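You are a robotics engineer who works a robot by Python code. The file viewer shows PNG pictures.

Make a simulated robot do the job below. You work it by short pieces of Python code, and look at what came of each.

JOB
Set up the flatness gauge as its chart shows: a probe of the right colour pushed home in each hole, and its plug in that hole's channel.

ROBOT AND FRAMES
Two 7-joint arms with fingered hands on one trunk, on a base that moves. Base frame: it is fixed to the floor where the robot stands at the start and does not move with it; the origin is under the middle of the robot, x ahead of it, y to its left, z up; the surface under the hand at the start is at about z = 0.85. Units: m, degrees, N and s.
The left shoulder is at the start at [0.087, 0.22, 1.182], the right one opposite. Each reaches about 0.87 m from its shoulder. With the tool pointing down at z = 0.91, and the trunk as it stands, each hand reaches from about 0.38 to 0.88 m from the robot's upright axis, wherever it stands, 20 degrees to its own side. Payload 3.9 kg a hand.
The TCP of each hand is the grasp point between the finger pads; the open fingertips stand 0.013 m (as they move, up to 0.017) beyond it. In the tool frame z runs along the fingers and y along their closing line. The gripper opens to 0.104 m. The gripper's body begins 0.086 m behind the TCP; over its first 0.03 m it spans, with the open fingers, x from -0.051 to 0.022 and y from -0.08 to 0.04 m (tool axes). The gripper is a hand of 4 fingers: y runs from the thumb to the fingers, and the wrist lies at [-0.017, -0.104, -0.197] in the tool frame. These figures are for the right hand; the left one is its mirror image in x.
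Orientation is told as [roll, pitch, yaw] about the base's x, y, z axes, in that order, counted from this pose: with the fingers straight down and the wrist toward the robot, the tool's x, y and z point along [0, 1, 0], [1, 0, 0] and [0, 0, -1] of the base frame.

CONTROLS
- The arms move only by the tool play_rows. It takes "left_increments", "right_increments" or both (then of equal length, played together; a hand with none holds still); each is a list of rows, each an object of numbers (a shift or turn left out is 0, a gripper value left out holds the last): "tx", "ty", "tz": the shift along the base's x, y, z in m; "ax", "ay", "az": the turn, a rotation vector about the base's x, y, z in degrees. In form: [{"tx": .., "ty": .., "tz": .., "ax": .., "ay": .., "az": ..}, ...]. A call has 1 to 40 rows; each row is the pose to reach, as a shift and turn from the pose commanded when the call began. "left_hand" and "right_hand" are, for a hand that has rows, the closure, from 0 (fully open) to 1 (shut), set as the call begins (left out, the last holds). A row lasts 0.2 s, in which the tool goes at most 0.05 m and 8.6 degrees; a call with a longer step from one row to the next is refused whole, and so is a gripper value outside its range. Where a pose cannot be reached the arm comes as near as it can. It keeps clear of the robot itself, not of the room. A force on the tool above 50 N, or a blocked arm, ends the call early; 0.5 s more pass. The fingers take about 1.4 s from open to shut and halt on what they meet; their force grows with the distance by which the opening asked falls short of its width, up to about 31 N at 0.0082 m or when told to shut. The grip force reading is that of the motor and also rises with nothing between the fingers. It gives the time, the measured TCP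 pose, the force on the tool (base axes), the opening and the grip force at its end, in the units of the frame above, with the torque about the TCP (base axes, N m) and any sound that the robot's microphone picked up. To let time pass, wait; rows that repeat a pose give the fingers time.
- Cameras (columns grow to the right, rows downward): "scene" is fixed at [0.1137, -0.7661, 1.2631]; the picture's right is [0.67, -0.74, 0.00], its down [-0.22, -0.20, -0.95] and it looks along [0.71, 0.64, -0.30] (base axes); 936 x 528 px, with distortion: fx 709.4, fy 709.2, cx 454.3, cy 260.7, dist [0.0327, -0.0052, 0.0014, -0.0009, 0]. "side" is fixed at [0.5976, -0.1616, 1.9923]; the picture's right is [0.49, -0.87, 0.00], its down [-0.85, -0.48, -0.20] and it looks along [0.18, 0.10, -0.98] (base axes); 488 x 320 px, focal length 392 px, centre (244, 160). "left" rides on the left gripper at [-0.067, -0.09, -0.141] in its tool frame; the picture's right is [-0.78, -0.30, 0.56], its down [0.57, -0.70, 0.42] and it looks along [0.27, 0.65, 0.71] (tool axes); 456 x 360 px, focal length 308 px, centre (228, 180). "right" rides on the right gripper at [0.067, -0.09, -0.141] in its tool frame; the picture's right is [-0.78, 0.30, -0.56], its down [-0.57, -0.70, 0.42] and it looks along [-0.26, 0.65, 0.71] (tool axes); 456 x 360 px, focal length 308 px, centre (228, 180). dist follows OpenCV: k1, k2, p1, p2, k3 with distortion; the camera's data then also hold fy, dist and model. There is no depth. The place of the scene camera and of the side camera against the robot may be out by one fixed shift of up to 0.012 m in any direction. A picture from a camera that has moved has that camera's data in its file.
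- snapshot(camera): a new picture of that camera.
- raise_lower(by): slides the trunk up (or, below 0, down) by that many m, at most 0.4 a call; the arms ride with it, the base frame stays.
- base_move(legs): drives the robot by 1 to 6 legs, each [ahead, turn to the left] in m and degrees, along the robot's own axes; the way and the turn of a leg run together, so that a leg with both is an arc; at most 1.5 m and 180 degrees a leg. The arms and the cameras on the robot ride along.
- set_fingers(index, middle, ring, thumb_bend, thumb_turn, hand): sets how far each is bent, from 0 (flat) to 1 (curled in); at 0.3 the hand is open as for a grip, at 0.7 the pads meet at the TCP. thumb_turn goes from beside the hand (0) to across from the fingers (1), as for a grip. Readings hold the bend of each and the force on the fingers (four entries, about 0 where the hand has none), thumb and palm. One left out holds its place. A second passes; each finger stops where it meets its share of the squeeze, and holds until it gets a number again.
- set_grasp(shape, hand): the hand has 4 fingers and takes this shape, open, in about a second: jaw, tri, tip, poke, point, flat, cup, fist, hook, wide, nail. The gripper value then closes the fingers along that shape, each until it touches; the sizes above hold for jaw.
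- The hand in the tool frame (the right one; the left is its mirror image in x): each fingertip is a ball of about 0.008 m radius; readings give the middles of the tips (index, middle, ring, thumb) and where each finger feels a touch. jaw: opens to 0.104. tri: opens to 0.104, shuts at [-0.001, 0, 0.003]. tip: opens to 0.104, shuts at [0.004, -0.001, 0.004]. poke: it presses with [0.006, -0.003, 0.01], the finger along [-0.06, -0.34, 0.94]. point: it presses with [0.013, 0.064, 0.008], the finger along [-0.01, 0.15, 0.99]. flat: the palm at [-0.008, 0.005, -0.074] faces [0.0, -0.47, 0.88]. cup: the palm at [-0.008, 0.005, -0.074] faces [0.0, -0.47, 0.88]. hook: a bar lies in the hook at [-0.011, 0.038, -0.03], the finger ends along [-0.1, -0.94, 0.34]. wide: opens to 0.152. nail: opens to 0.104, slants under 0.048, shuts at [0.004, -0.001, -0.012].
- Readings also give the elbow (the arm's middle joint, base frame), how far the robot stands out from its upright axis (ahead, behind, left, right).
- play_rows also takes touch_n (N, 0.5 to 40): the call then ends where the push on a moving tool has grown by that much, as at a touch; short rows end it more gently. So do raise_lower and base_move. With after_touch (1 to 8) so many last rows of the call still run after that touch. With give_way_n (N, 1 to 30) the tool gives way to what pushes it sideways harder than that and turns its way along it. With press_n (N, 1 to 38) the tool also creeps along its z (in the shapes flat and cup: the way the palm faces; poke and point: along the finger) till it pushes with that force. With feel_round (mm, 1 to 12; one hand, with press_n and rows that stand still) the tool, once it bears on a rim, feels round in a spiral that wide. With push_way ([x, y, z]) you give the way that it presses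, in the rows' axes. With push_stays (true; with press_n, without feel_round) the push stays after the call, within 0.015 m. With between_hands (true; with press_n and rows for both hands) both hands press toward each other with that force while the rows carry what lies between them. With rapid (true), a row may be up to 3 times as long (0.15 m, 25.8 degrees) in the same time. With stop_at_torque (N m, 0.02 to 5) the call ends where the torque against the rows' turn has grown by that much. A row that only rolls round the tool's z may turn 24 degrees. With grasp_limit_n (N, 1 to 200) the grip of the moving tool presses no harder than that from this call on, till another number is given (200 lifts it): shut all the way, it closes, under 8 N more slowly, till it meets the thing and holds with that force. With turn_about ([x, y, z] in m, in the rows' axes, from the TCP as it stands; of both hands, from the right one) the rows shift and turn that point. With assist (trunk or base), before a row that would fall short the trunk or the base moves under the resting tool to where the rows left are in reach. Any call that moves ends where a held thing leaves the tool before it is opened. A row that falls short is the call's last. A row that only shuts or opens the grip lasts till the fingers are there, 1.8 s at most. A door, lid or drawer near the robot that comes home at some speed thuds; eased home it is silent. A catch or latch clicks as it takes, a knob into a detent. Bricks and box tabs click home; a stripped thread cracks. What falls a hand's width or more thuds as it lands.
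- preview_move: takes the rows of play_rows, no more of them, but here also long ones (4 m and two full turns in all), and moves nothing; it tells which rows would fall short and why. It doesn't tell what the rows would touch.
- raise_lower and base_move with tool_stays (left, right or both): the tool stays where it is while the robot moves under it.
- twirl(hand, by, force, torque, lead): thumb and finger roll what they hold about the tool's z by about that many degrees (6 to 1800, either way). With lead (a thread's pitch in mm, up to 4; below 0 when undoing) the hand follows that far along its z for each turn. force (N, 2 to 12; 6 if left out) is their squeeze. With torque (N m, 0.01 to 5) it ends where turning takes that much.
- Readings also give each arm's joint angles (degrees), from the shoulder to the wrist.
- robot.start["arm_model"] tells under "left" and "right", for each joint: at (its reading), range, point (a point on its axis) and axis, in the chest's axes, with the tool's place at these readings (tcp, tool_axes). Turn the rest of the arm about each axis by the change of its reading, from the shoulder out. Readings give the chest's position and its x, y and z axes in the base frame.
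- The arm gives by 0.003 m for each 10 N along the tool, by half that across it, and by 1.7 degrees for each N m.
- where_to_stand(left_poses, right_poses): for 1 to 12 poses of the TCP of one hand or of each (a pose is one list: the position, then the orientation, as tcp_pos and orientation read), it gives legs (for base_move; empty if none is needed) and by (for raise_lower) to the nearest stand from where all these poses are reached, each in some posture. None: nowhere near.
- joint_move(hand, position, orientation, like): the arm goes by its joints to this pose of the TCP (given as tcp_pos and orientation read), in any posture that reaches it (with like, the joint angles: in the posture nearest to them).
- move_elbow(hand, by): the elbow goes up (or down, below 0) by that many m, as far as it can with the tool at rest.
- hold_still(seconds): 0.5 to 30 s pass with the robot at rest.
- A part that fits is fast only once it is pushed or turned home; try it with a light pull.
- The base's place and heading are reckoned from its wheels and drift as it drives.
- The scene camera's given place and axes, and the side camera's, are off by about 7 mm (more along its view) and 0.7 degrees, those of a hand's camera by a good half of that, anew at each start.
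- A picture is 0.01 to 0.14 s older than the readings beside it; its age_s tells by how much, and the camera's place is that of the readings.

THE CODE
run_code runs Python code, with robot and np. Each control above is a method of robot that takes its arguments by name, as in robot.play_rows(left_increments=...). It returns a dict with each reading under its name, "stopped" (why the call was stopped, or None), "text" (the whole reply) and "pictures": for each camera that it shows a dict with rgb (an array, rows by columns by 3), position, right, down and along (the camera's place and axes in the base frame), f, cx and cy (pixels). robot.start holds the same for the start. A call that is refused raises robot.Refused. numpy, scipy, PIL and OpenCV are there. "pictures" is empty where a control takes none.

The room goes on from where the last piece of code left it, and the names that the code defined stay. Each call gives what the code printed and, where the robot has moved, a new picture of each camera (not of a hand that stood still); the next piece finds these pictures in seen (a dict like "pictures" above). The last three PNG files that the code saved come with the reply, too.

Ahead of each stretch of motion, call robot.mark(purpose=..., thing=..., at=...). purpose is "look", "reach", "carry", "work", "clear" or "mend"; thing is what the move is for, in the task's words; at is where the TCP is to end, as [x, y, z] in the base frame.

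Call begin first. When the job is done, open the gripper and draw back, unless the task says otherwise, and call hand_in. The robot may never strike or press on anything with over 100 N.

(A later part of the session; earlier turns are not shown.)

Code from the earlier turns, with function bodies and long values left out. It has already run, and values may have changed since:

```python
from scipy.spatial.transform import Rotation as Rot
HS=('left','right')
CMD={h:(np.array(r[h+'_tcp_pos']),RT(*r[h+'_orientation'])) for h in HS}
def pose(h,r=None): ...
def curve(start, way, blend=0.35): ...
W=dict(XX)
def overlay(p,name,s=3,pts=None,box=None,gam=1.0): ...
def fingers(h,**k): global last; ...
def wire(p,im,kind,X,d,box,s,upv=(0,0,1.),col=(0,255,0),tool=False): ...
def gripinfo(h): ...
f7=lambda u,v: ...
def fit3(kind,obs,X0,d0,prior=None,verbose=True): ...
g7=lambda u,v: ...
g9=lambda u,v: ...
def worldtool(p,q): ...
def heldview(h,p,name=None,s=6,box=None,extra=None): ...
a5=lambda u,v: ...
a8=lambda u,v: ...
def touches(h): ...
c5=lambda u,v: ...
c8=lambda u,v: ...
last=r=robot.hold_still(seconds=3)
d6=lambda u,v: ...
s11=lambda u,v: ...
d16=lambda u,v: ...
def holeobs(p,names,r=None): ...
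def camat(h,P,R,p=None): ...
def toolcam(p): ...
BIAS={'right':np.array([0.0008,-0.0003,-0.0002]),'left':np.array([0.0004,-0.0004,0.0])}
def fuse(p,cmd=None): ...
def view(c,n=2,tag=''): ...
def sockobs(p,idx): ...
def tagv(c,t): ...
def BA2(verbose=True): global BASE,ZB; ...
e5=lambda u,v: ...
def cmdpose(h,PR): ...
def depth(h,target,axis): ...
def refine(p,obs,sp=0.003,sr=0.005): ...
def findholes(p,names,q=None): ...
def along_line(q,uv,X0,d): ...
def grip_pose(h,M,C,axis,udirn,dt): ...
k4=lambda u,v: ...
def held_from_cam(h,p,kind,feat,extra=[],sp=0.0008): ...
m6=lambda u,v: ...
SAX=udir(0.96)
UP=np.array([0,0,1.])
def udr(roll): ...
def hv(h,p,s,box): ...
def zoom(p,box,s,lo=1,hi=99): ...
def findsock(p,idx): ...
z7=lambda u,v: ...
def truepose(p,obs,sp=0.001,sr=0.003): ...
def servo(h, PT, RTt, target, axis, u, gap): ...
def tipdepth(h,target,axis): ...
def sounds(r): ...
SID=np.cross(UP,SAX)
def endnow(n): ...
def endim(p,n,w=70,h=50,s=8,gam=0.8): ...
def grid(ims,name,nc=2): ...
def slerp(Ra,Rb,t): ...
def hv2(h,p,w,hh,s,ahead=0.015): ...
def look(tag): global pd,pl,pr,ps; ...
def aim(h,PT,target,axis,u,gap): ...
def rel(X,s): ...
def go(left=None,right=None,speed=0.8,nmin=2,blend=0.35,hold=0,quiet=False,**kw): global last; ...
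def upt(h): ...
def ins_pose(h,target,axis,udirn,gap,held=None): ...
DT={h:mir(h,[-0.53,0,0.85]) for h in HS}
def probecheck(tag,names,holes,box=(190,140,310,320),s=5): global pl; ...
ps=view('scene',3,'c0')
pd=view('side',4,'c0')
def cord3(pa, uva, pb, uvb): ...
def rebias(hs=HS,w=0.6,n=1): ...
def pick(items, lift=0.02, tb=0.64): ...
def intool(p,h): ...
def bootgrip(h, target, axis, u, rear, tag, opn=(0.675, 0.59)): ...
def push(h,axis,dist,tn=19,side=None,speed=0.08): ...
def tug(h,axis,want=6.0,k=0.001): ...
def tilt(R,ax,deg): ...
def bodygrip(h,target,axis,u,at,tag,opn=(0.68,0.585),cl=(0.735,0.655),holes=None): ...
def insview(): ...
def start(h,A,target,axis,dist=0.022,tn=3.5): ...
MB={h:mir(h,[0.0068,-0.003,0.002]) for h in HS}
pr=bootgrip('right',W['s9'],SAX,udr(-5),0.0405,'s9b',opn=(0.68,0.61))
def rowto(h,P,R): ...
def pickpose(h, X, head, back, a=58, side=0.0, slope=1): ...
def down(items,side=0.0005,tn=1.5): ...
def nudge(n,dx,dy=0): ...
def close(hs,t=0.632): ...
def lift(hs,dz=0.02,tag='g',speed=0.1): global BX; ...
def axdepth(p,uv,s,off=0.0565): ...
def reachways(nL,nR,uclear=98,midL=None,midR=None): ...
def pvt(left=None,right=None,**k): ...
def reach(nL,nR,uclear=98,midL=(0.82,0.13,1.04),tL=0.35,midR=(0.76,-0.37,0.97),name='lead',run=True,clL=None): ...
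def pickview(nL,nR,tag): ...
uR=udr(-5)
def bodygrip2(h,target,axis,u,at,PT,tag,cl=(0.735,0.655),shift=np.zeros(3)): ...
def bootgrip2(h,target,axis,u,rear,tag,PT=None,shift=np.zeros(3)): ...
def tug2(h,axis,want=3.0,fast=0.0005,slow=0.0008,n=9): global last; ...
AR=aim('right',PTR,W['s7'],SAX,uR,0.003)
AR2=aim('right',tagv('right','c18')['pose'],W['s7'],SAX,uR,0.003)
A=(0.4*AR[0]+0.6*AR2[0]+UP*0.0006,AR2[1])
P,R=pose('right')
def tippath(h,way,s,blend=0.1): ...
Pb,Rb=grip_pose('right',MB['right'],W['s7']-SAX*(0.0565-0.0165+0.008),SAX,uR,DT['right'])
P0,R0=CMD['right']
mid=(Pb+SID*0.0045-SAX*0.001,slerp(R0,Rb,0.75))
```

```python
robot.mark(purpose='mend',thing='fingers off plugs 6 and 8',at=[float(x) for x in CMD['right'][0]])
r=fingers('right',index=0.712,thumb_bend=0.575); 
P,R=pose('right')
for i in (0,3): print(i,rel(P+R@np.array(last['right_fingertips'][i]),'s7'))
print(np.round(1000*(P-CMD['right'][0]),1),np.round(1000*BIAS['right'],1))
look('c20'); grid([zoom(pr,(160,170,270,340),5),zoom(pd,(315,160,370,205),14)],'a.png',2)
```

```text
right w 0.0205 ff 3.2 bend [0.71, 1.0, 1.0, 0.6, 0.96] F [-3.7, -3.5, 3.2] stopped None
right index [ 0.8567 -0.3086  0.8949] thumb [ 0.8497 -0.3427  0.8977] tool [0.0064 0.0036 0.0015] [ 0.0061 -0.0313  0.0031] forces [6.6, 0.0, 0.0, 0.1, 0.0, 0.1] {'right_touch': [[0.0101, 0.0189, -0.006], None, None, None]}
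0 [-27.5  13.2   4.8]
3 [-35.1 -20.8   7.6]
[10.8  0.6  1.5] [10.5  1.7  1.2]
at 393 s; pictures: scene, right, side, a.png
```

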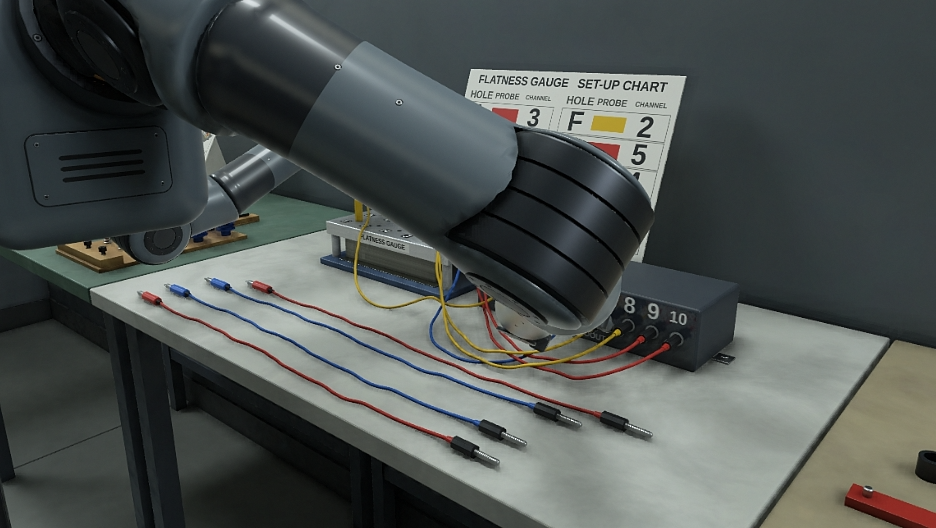

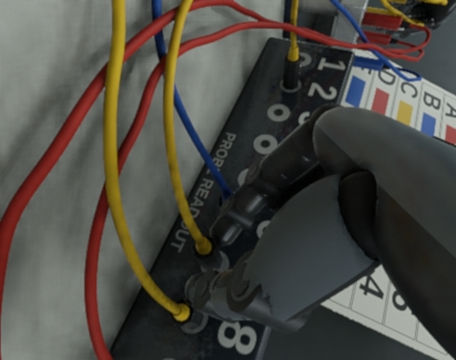

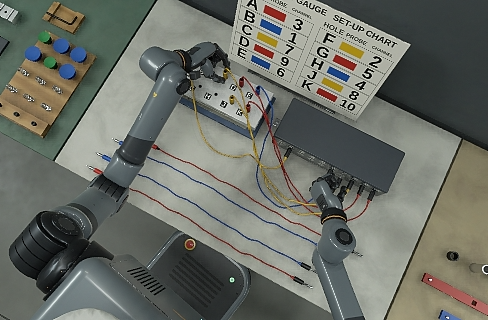

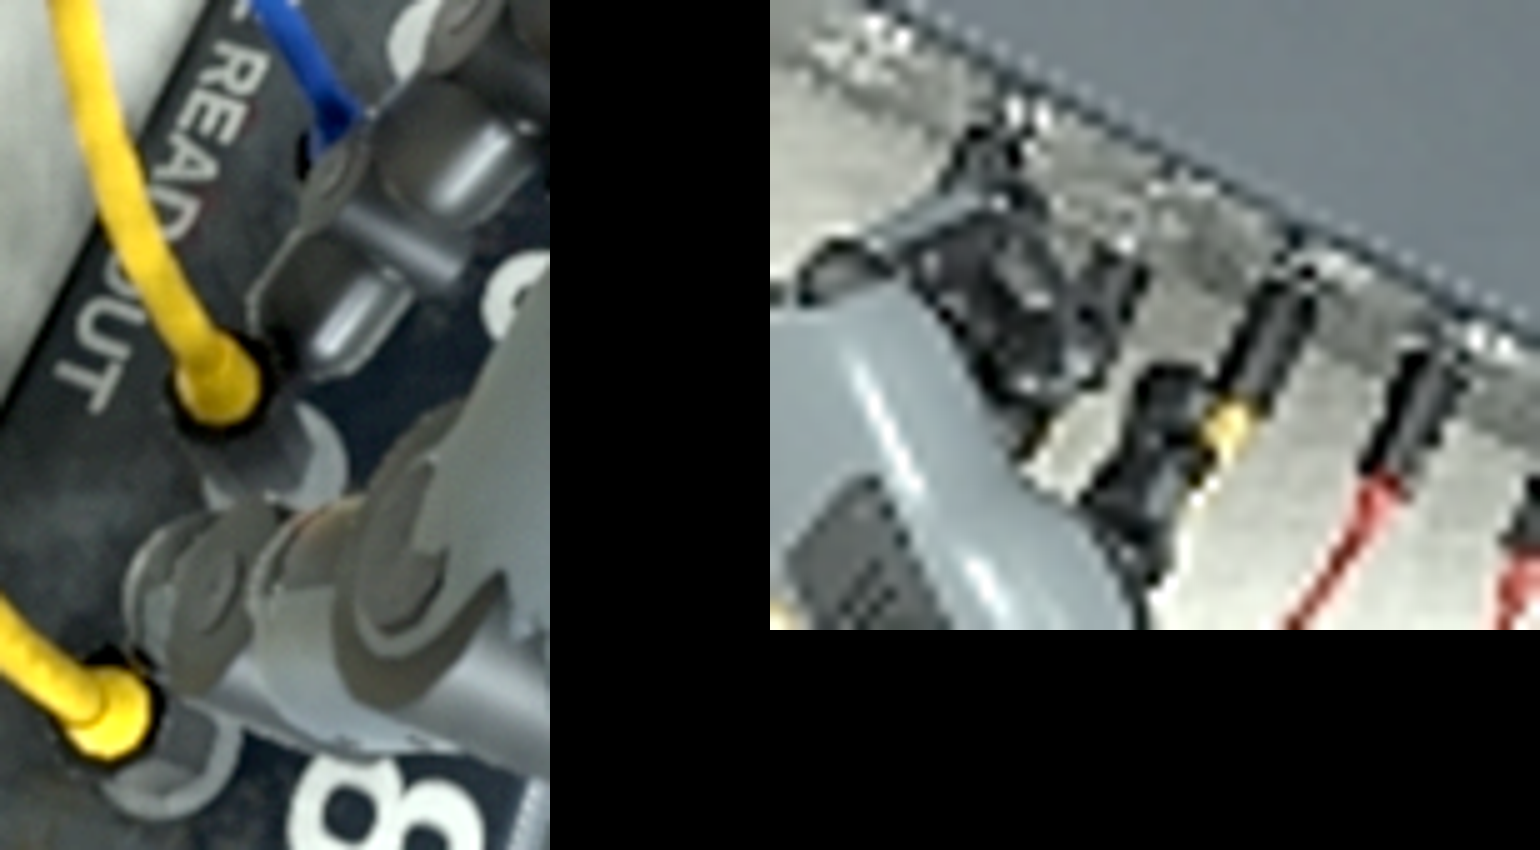

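```python
oR=findsock(pr,[3,4]); PTR=truepose(pr,oR); q=dict(pr); q.update(camat('right',*PTR,pr))
box=(160,170,270,340); im=overlay(q,None,6,pts={k:W[k] for k in ('s5','s6','s7','s8')},box=box,gam=0.7)
wire(q,im,'plug',W['s7']-SAX*(0.0425-0.0165),SAX,box,6); wire(q,im,'plug',W['s8']-SAX*0.014,SAX,box,6); wire(q,im,'plug',W['s6']-SAX*0.014,SAX,box,6); im.save('a.png')
print(np.round(1000*(PTR[0]-pose('right')[0]),1))
BIAS['right']=np.array([0.0108,0.0010,0.0003])
Pb,Rb=grip_pose('right',MB['right'],W['s7']-SAX*(0.0565-0.0165+0.008),SAX,uR,DT['right'])
P0,R0=CMD['right']
mid=(Pb+SID*0.007-SAX*0.002,slerp(R0,Rb,0.8))
tippath('right',[mid,(Pb,Rb)],'s7')
```

```text
{'s3': [0.7, -0.2], 's4': [0.7, 0.2]}
refine [-0.3 -0.1  0.3 -0.3 -0.8  0.2] res 0.6
[ 0.1  0.3 -0.8]
[[-27.3, 13.6, 3.6], [-34.7, -20.4, 6.4]]
[[-30.5, 13.6, 3.1], [-36.9, -20.6, 5.8]]
[[-33.8, 13.7, 2.6], [-39.2, -20.7, 5.3]]
[[-37.1, 13.7, 2.1], [-41.4, -20.9, 4.7]]
[[-40.3, 13.7, 1.6], [-43.7, -21.0, 4.2]]
[[-43.6, 13.7, 1.0], [-45.9, -21.1, 3.6]]
[[-46.8, 13.7, 0.5], [-48.1, -21.1, 3.1]]
[[-48.9, 12.6, 0.2], [-49.2, -22.3, 2.7]]
[[-49.0, 9.7, 0.0], [-48.3, -25.2, 2.5]]
[[-48.2, 6.6, 0.0], [-46.7, -28.2, 2.5]]
at 393 s; pictures: a.png
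```

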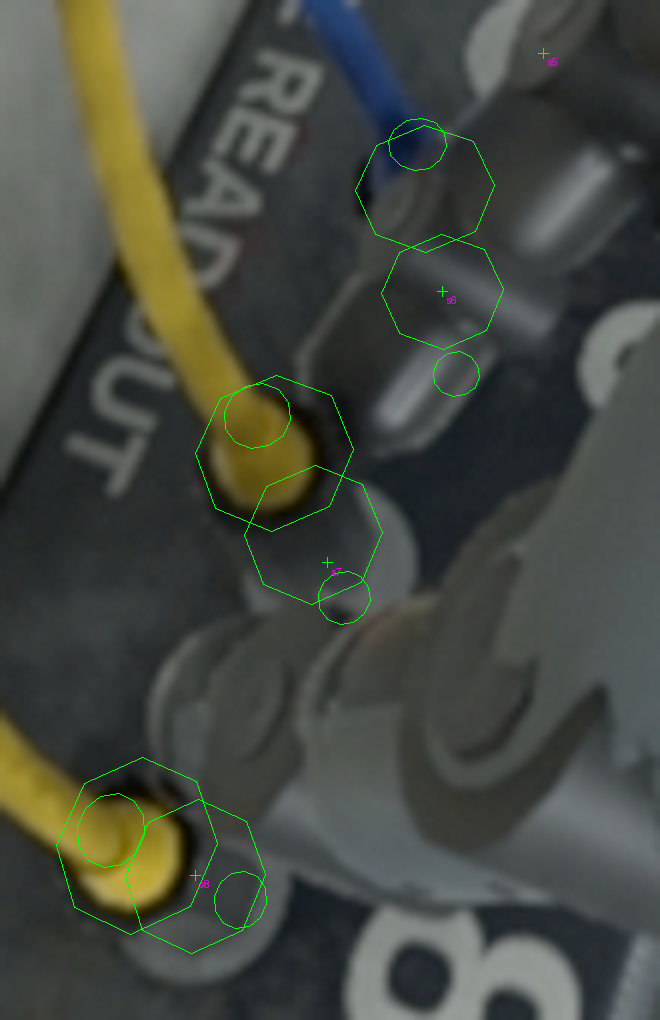

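```python
robot.mark(purpose='work',thing='yellow plug into channel 7',at=[float(x) for x in Pb])
go(right=[mid,(Pb+SID*0.002,Rb)],speed=0.35,blend=0.1); rebias(('right',),0.4)
def tipsrel(s):
    P,R=pose('right')
    for i in (0,3): print(i,rel(P+R@np.array(last['right_fingertips'][i]),s))
tipsrel('s7')
r=fingers('right',index=0.735,thumb_bend=0.69); gripinfo('right'); tipsrel('s7')
p=view('right',2,'c21'); zoom(p,(170,195,260,320),6).save('a.png')
```

```text
t 395.1 stopped: None
right tcp [0.8382, -0.3159, 0.8961] [-56.1, 4.8, 90.4] F [-2.0, 0.7, 0.3] T [0.0, 0.03, -0.1] w 0.0204 ff 0.0 q [31, 68, -69, 102, -10, 4, -3]
right err-bias [ 0.   0.7 -0.5]
0 [-49.2  10.7  -1.9]
3 [-48.3 -24.6   0.9]
right w 0.0023 ff 12.5 bend [0.72, 1.0, 1.0, 0.7, 0.98] F [-2.0, -2.2, 0.9] stopped None
right index [ 0.8363 -0.3138  0.8885] thumb [ 0.8397 -0.3295  0.8886] tool [0.0068 0.0041 0.001 ] [ 0.006  -0.0116  0.0044] forces [10.1, 0.1, 0.1, 0.0, 14.6, 0.0] {'right_touch': [[0.0063, -0.0003, 0.002], None, None, [0.0046, -0.0078, 0.0051]]}
right pinch centre [ 0.0064 -0.0037  0.0027] line [ 0.0497  0.9761 -0.2114] contacts [([-0.5, -4.4, 1.0], 4), ([-1.4, 3.8, 0.7], 32)]
0 [-47.9   8.4  -1.6]
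3 [-44.8  -7.3  -1.5]
at 396 s; pictures: scene, right, side, a.png
```

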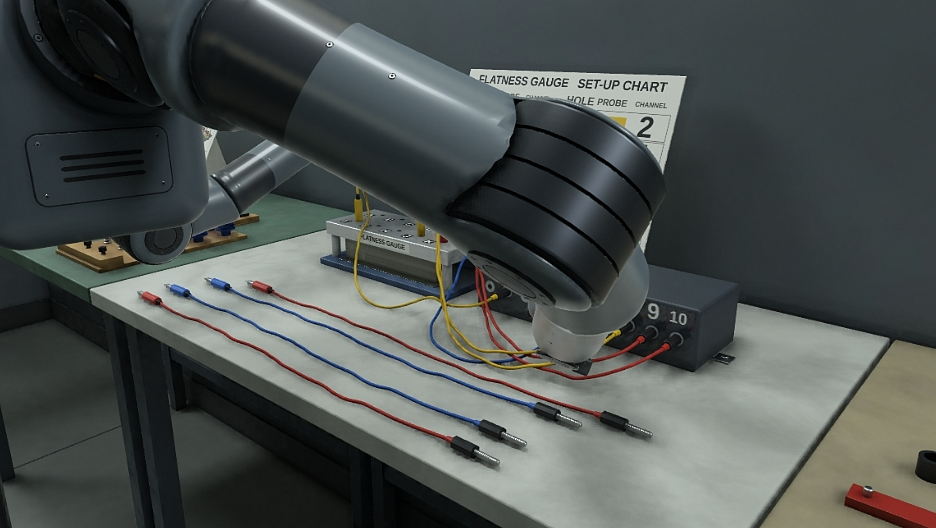

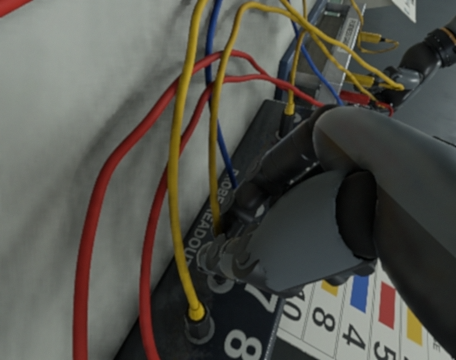

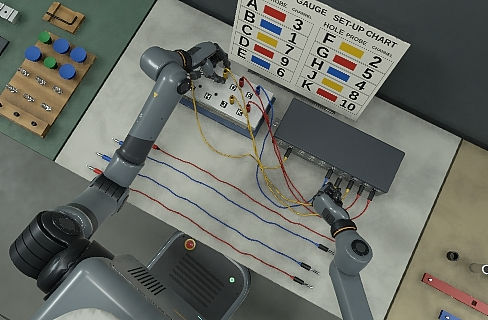

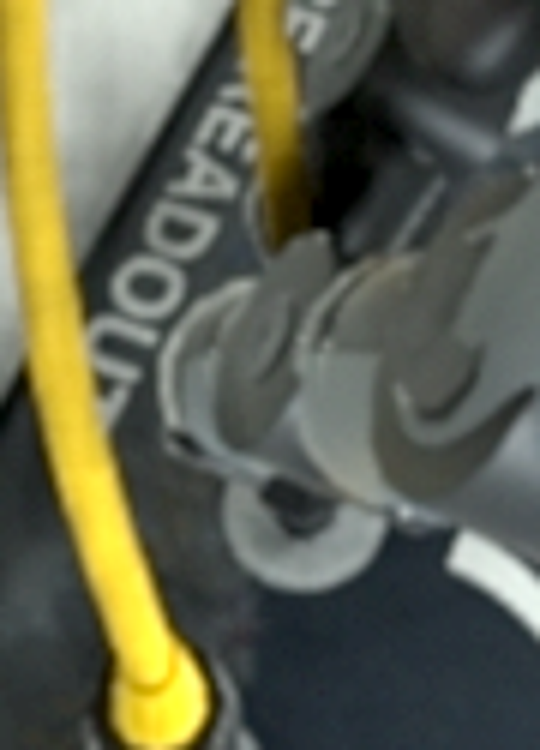

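```python
r=push('right',SAX,0.028,tn=18,side=np.array([0,-0.0012,0.0006])); tipsrel('s7')
```

```text
t 398.5 stopped: stopped in row 9 (right hand): the force on the tool changed by as much as was asked; the commanded pose now lies on the row's line, as far along as the tool got
right tcp [0.8523, -0.3181, 0.8937] [-55.6, 5.0, 90.1] F [-9.5, -2.4, 0.3] T [-0.02, 0.07, -0.18] w 0.0023 ff 13.5 q [34, 67, -72, 100, -9, 5, -2]
  | heard: snap
[9.4, 0.0, 0.0, 0.0, 17.9, 0.1] cmd [14.1 -1.   0.6] moved [13.  -0.8 -1.3]
right pinch centre [ 0.0065 -0.0045  0.0025] line [ 0.0673  0.987  -0.1458] contacts [([-0.8, -4.1, 1.1], 9), ([-2.2, 5.7, 2.4], 39)]
0 [-35.    7.6  -3.2]
3 [-32.4 -10.   -2.2]
at 399 s; pictures: scene, right, side
```

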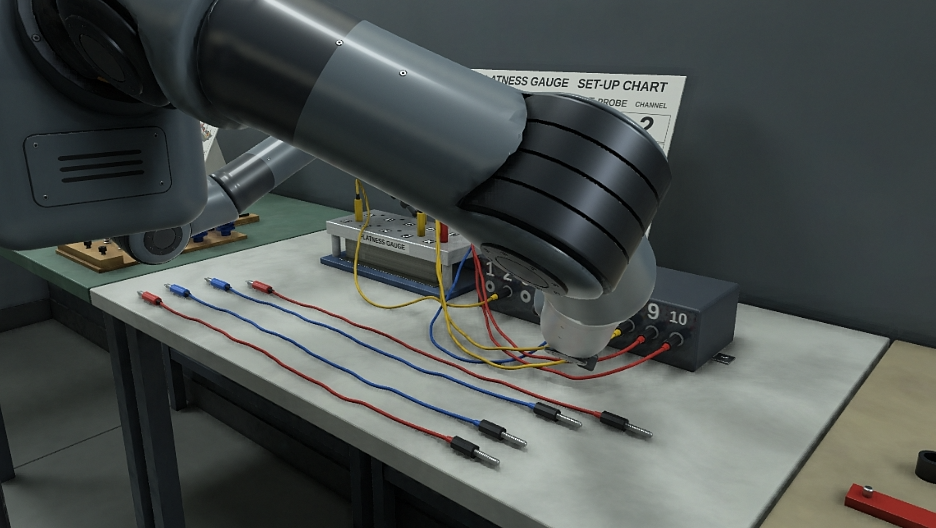

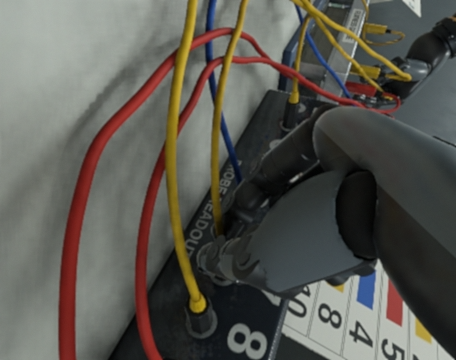

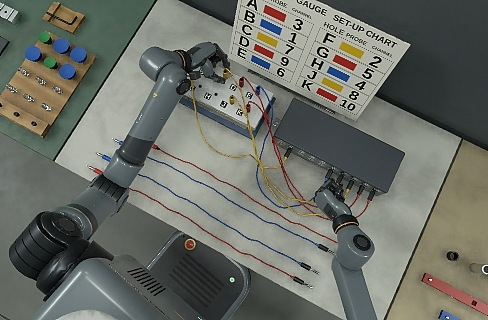

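```python
r=tug2('right',SAX,want=2.5,fast=0.0003,slow=0.0007,n=11); tipsrel('s7'); print(r['right_bend'])
p=view('right',2,'c22'); zoom(p,(170,195,260,340),5).save('a.png')
```

```text
t 401.3 stopped: None
right tcp [0.8494, -0.3183, 0.8944] [-56.4, 5.0, 90.6] F [9.6, 3.3, -0.1] T [0.02, -0.02, 0.02] w 0.0022 ff 8.3 q [32, 67, -70, 100, -10, 5, -3]
push was 9.5 moved [-2.9 -0.2  0.7] [9.6, 0.1, 0.0, 0.1, 7.8, 0.0]
right pinch centre [ 0.0065 -0.0052  0.002 ] line [ 0.1194  0.9892 -0.0853] contacts [([-1.7, -6.1, 0.5], 9), ([-1.0, 6.3, 0.0], 17)]
0 [-38.    6.6  -2.9]
3 [-35.7 -10.7  -0.4]
[0.72, 1.0, 1.0, 0.66, 0.98]
at 401 s; pictures: scene, left, side, a.png
```

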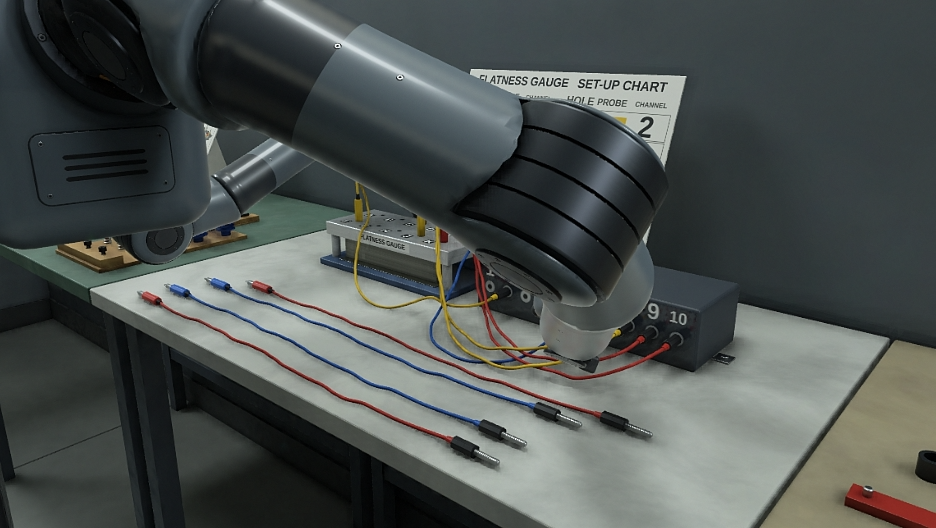

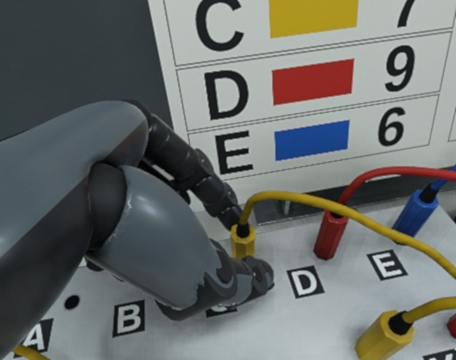

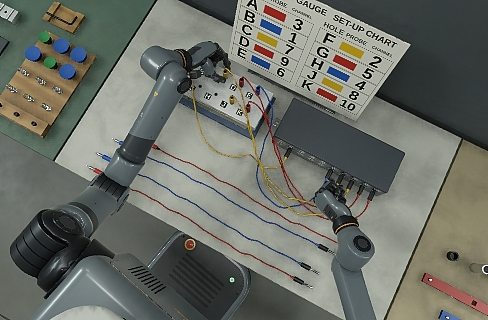

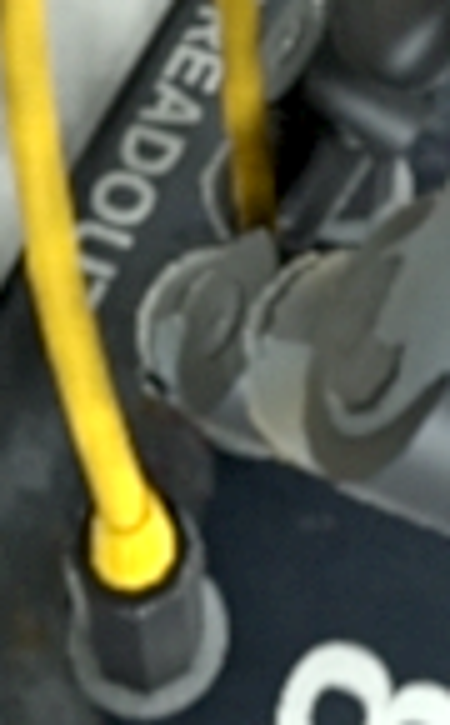

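```python
P0,R0=CMD['right']
robot.mark(purpose='clear',thing='yellow plug in channel 7',at=[float(x) for x in P0+SAX*0.005])
go(right=[(P0+SAX*0.0052+SID*0.001,R0)],speed=0.1)
fingers('right',index=0.70,thumb_bend=0.615,thumb_turn=0.945); rebias(w=0.6); tipsrel('s7')
look('c23')
grid([zoom(pr,(170,195,260,330),5),endim(pd,'6L',50,40,11),endim(ps,'6L',70,55,8),endim(ps,'6R',90,70,6),endim(pd,'6R',50,40,11),endim(ps,'5L',70,55,8)],'a.png',3)
```

```text
t 402.2 stopped: None
right tcp [0.8511, -0.3187, 0.8949] [-56.2, 4.9, 90.5] F [2.5, 2.3, 0.0] T [0.05, -0.01, -0.06] w 0.0022 ff 9.5 q [33, 67, -70, 100, -10, 5, -3]
right w 0.0123 ff 0.0 bend [0.7, 1.0, 1.0, 0.65, 0.97] F [0.2, 0.3, -0.6] stopped None
right index [ 0.8487 -0.3117  0.8889] thumb [ 0.8493 -0.3398  0.8898] tool [0.0059 0.007  0.003 ] [ 0.0071 -0.021   0.0042] forces [0.0, 0.0, 0.0, 0.0, 0.0, 0.1] {}
left err-bias [ 1.1  1.2 -0.8]
right err-bias [ 2.3 -0.6 -1. ]
0 [-35.5  10.3  -1.1]
3 [-35.4 -17.8  -0.2]
at 403 s; pictures: scene, right, side, a.png
```

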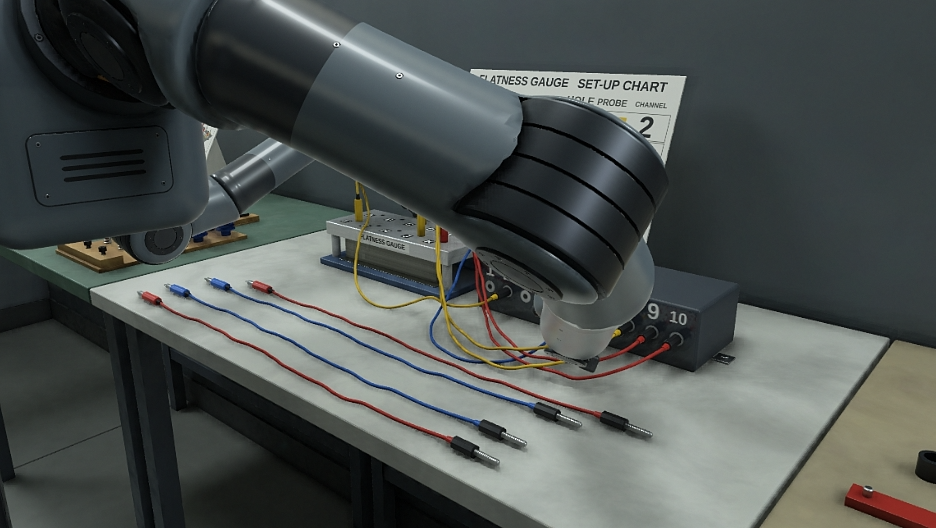

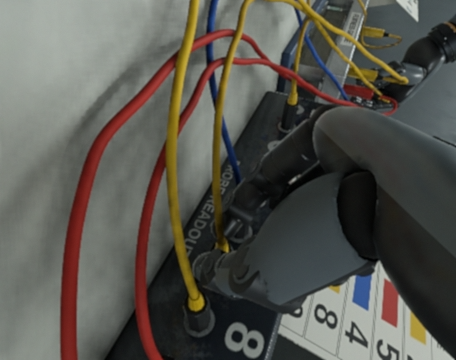

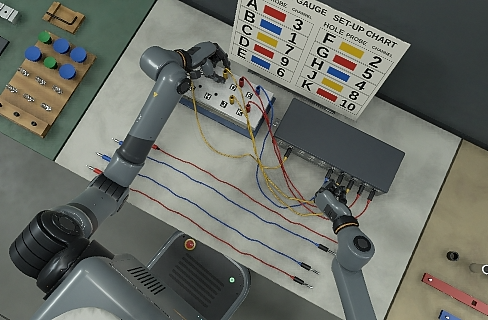

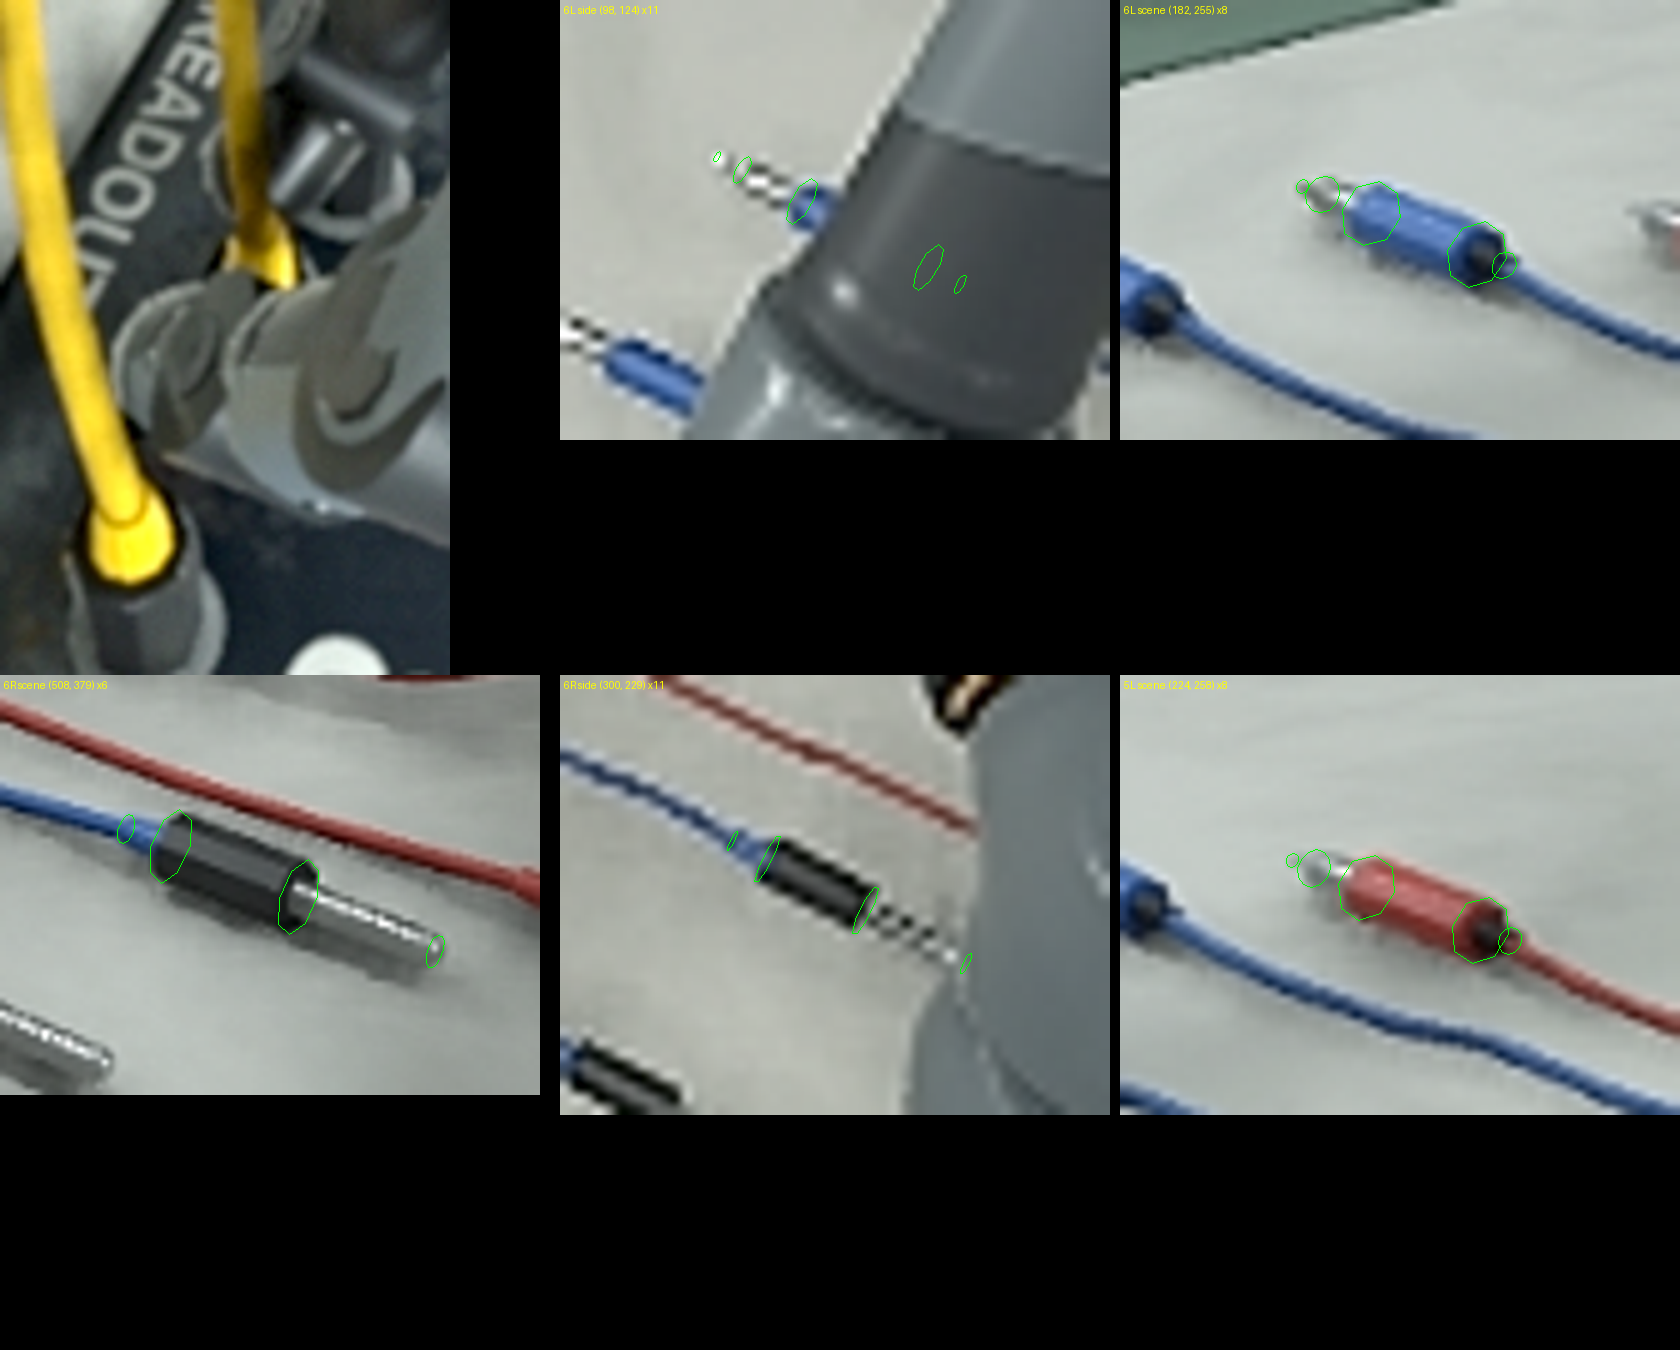

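```python
BIAS['right']=BIAS['right']-np.array([0.001,0,0])
if reach('6L','6R',midL=(0.85,0.145,1.05),tL=0.25,midR=(0.775,-0.335,0.975),name='blue lead: probe and plug'): pickview('6L','6R','h6')
```

```text
(16, 'every row is in reach')
t 408.7 stopped: None
left tcp [0.674, 0.2705, 0.896] [57.9, 5.2, 5.8] F [-0.2, 0.4, -0.3] T [-0.02, -0.01, 0.01] w 0.0219 ff 0.1 q [-21, 47, -36, 126, -36, -102, 36]
right tcp [0.6948, -0.3669, 0.8961] [-56.3, 5.0, -3.7] F [-0.7, 0.1, 0.1] T [0.0, -0.01, -0.02] w 0.0144 ff 0.0 q [14, 39, -62, 114, -27, -104, 33]
left w 0.0158 ff 0.1 bend [0.73, 1.0, 1.0, 0.6, 0.95] F [0.4, 0.8, -0.2] stopped None
left index [0.6749 0.2665 0.8893] thumb [0.6451 0.2651 0.8903] tool [-0.0076  0.0008  0.    ] [-0.0083 -0.029   0.0024] forces [0.0, 0.0, 0.0, 0.1, 0.0, 0.0] {}
right w 0.0146 ff 0.0 bend [0.73, 1.0, 1.0, 0.6, 0.95] F [0.4, -0.3, 0.1] stopped None
right index [ 0.6952 -0.3619  0.8911] thumb [ 0.6652 -0.3637  0.8925] tool [ 0.007   0.0003 -0.0012] [ 0.0061 -0.0296  0.0025] forces [0.1, 0.0, 0.0, 0.0, 0.0, 0.0] {}
left err-bias [-0.7 -0.6 -0.4]
right err-bias [3.  0.9 0.1]
at 411 s; pictures: scene, right, left, side, a.png
```

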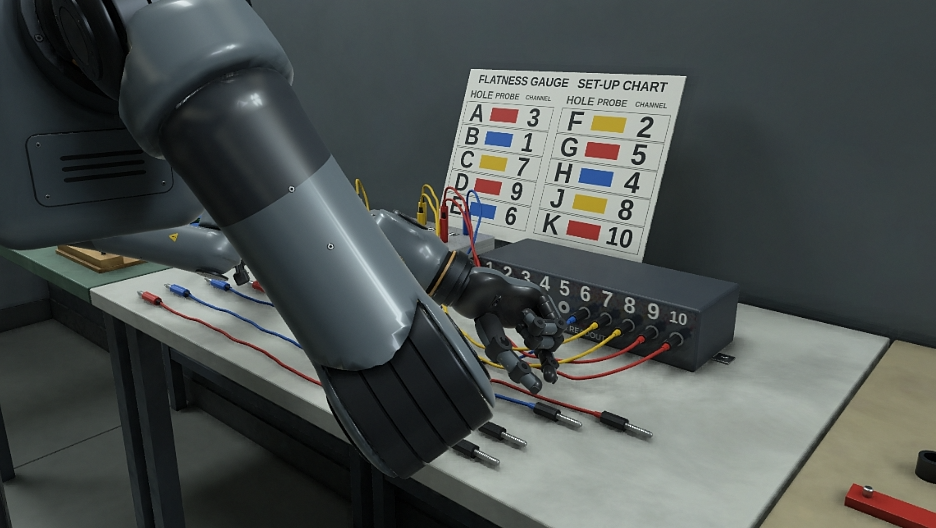

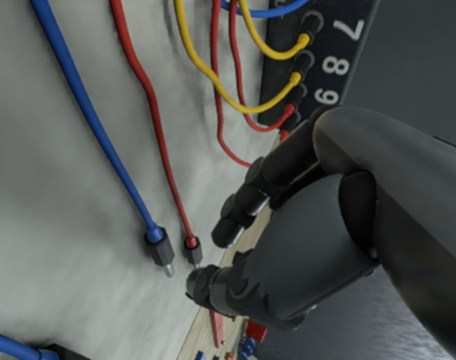

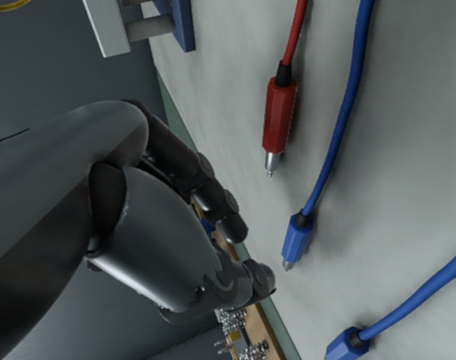

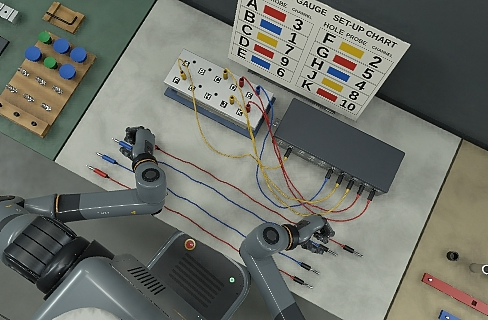

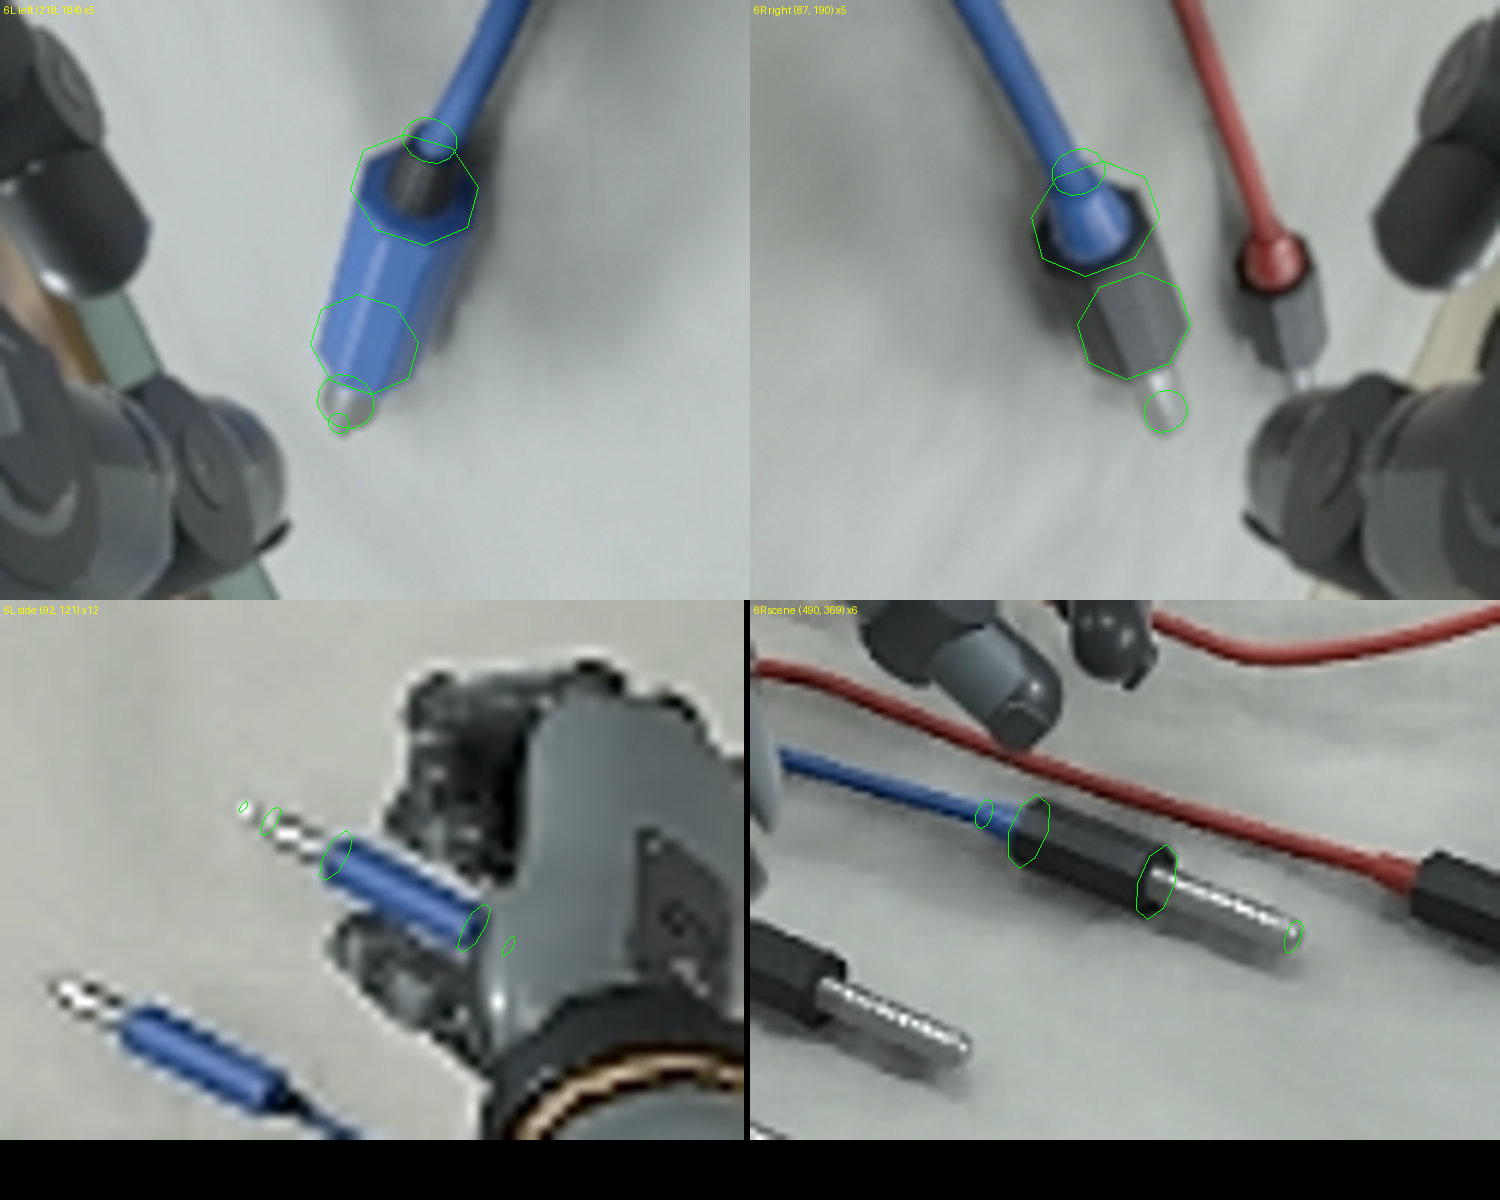

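```python
print(last['right_elbow'],last['left_elbow'])
nudge('6L',-0.0005)
T=down({'left':('6L',0.010),'right':('6R',0.006)})
close(HS)
for h in HS: print(h,last[h+'_wrist_force'],last[h+'_grip_width'])
```

```text
[0.384, -0.4646, 1.0388] [0.3602, 0.3545, 1.0646]
t 413.1 stopped: stopped in row 5 (left hand): the force on the tool changed by as much as was asked; the commanded pose now lies on the row's line, as far along as the tool got
left tcp [0.6746, 0.2702, 0.8643] [57.8, 5.4, 5.9] F [-0.1, -0.2, 1.2] T [-0.04, -0.04, 0.01] w 0.0159 ff 1.4 q [-20, 45, -38, 121, -37, -99, 39]
dz [ 0.   0.  -1.9] [1.6, 0.0, 0.0, 0.0, 0.0, 0.0]
left touch world [[0.6989, 0.2485, 0.8576], None, None, None]
left index [0.6752 0.2662 0.8578] thumb [0.6436 0.2647 0.8582] tool [-0.0076  0.0008  0.    ] [-0.0089 -0.0307  0.0029] forces [1.6, 0.0, 0.0, 0.0, 0.0, 0.0] {'left_touch': [[-0.0167, 0.0225, -0.0179], None, None, None]}
t 414.8 stopped: stopped in row 4 (right hand): the force on the tool changed by as much as was asked; the commanded pose now lies on the row's line, as far along as the tool got
right tcp [0.6942, -0.3688, 0.8634] [-56.3, 5.2, -3.7] F [-0.1, 1.0, 1.4] T [-0.03, 0.0, 0.0] w 0.0157 ff 0.7 q [13, 39, -64, 109, -29, -101, 36]
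dz [ 0.   0.  -2.8] [0.0, 0.0, 0.1, 0.0, 0.7, 0.0]
right touch world [None, None, None, [0.6582, -0.3706, 0.85]]
right index [ 0.6943 -0.3639  0.8582] thumb [ 0.6643 -0.3656  0.8596] tool [ 0.007   0.0003 -0.0012] [ 0.0061 -0.0296  0.0025] forces [0.0, 0.0, 0.1, 0.0, 0.7, 0.0] {'right_touch': [None, None, None, [0.0115, -0.0345, 0.0126]]}
left w 0.0098 ff 8.1 bend [0.72, 1.0, 1.0, 0.6, 0.95] F [1.7, 0.1, 1.7] stopped None
left index [0.6786 0.2678 0.8593] thumb [0.6528 0.2665 0.8591] tool [-0.0069  0.0033  0.0007] [-0.0084 -0.0224  0.0032] forces [8.7, 0.1, 0.0, 0.0, 7.8, 0.0] {'left_touch': [[-0.0082, -0.0016, 0.0022], None, None, [-0.0092, -0.0167, 0.0042]]}
left pinch centre [-0.0076 -0.0095  0.002 ] line [ 0.058   0.9936 -0.0967] contacts [([-1.3, -4.9, 1.5], 16), ([-0.8, 5.7, 1.0], 19)]
left touch world [[0.6735, 0.2679, 0.8579], None, None, [0.6583, 0.2675, 0.8574]]
right w 0.0098 ff 11.6 bend [0.72, 1.0, 1.0, 0.6, 0.95] F [0.1, -1.1, 5.4] stopped None
right index [ 0.6976 -0.3669  0.8582] thumb [ 0.6727 -0.3632  0.8586] tool [0.0072 0.0044 0.0022] [ 0.0099 -0.0206  0.0014] forces [10.2, 0.0, 0.0, 0.0, 12.0, 0.1] {'right_touch': [[0.0098, -0.0015, 0.0018], None, None, [0.0102, -0.0164, 0.0038]]}
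right pinch centre [ 0.0086 -0.0081  0.0018] line [-0.1073  0.9937  0.0318] contacts [([2.6, -5.9, -0.4], 18), ([0.3, 4.2, 2.4], 30)]
right touch world [[0.6916, -0.3647, 0.8568], None, None, [0.6766, -0.3652, 0.8567]]
left [0.5, 0.4, 3.1] 0.0098
right [0.1, -1.1, 5.4] 0.0098
at 418 s; pictures: scene, right, left, side
```

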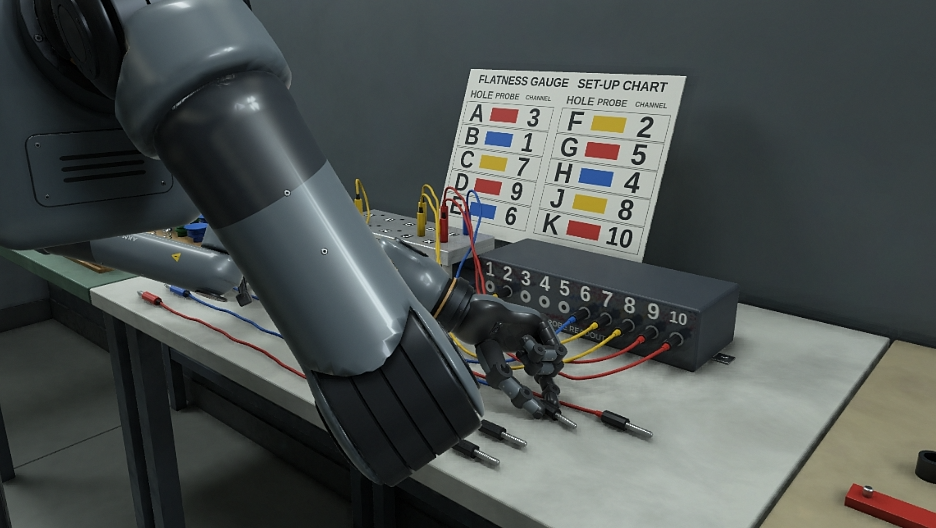

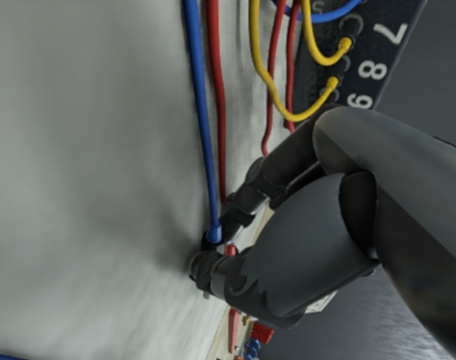

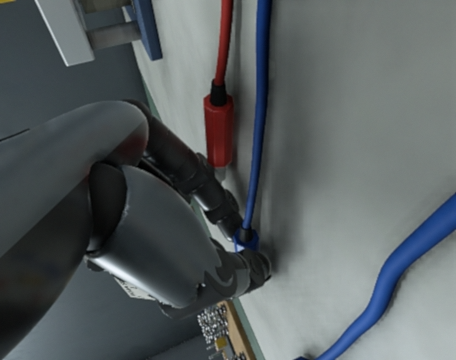

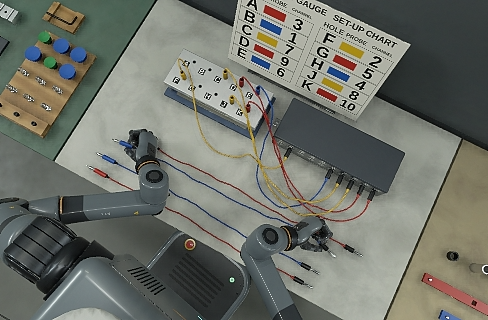

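```python
robot.mark(purpose='carry',thing='blue lead: probe to hole H, plug to channel 4',at=[0.913,0.119,1.0])
lift(HS,tag='g6')
```

```text
t 419.4 stopped: None
left tcp [0.6761, 0.2656, 0.8842] [57.8, 5.4, 5.9] F [-0.2, -0.3, -1.0] T [-0.01, 0.0, 0.02] w 0.0098 ff 7.5 q [-20, 46, -37, 124, -37, -101, 36]
right tcp [0.6931, -0.3679, 0.884] [-56.3, 5.3, -3.6] F [0.3, -0.4, 0.1] T [0.02, -0.01, -0.02] w 0.0095 ff 8.5 q [13, 39, -62, 112, -28, -103, 34]
left pinch centre [-0.0082 -0.0106  0.0019] line [ 0.0739  0.9972 -0.0123] contacts [([-0.5, -4.5, -0.8], 11), ([-0.1, 6.8, 0.7], 8)]
[7.5, 0.1, 0.0, 0.0, 7.6, 0.0] [0.72, 1.0, 1.0, 0.6, 0.95]
right pinch centre [ 0.006  -0.0087  0.0029] line [ 0.0824  0.9842 -0.1565] contacts [([-0.1, -3.1, 2.3], 28), ([1.8, 5.3, 0.7], 21)]
[8.5, 0.1, 0.1, 0.1, 8.6, 0.1] [0.72, 1.0, 1.0, 0.7, 0.98]
left err-bias [ 1.2 -1.5 -0.1]
right err-bias [ 0.5 -2.2  0.6]
{'rs': (530, 374, 610, 424), 'rd': (313, 230, 353, 265), 'ld': (101, 119, 141, 154), 'ls': (181, 245, 261, 295)}
at 419 s; pictures: scene, right, left, side, a.png, b.png
```

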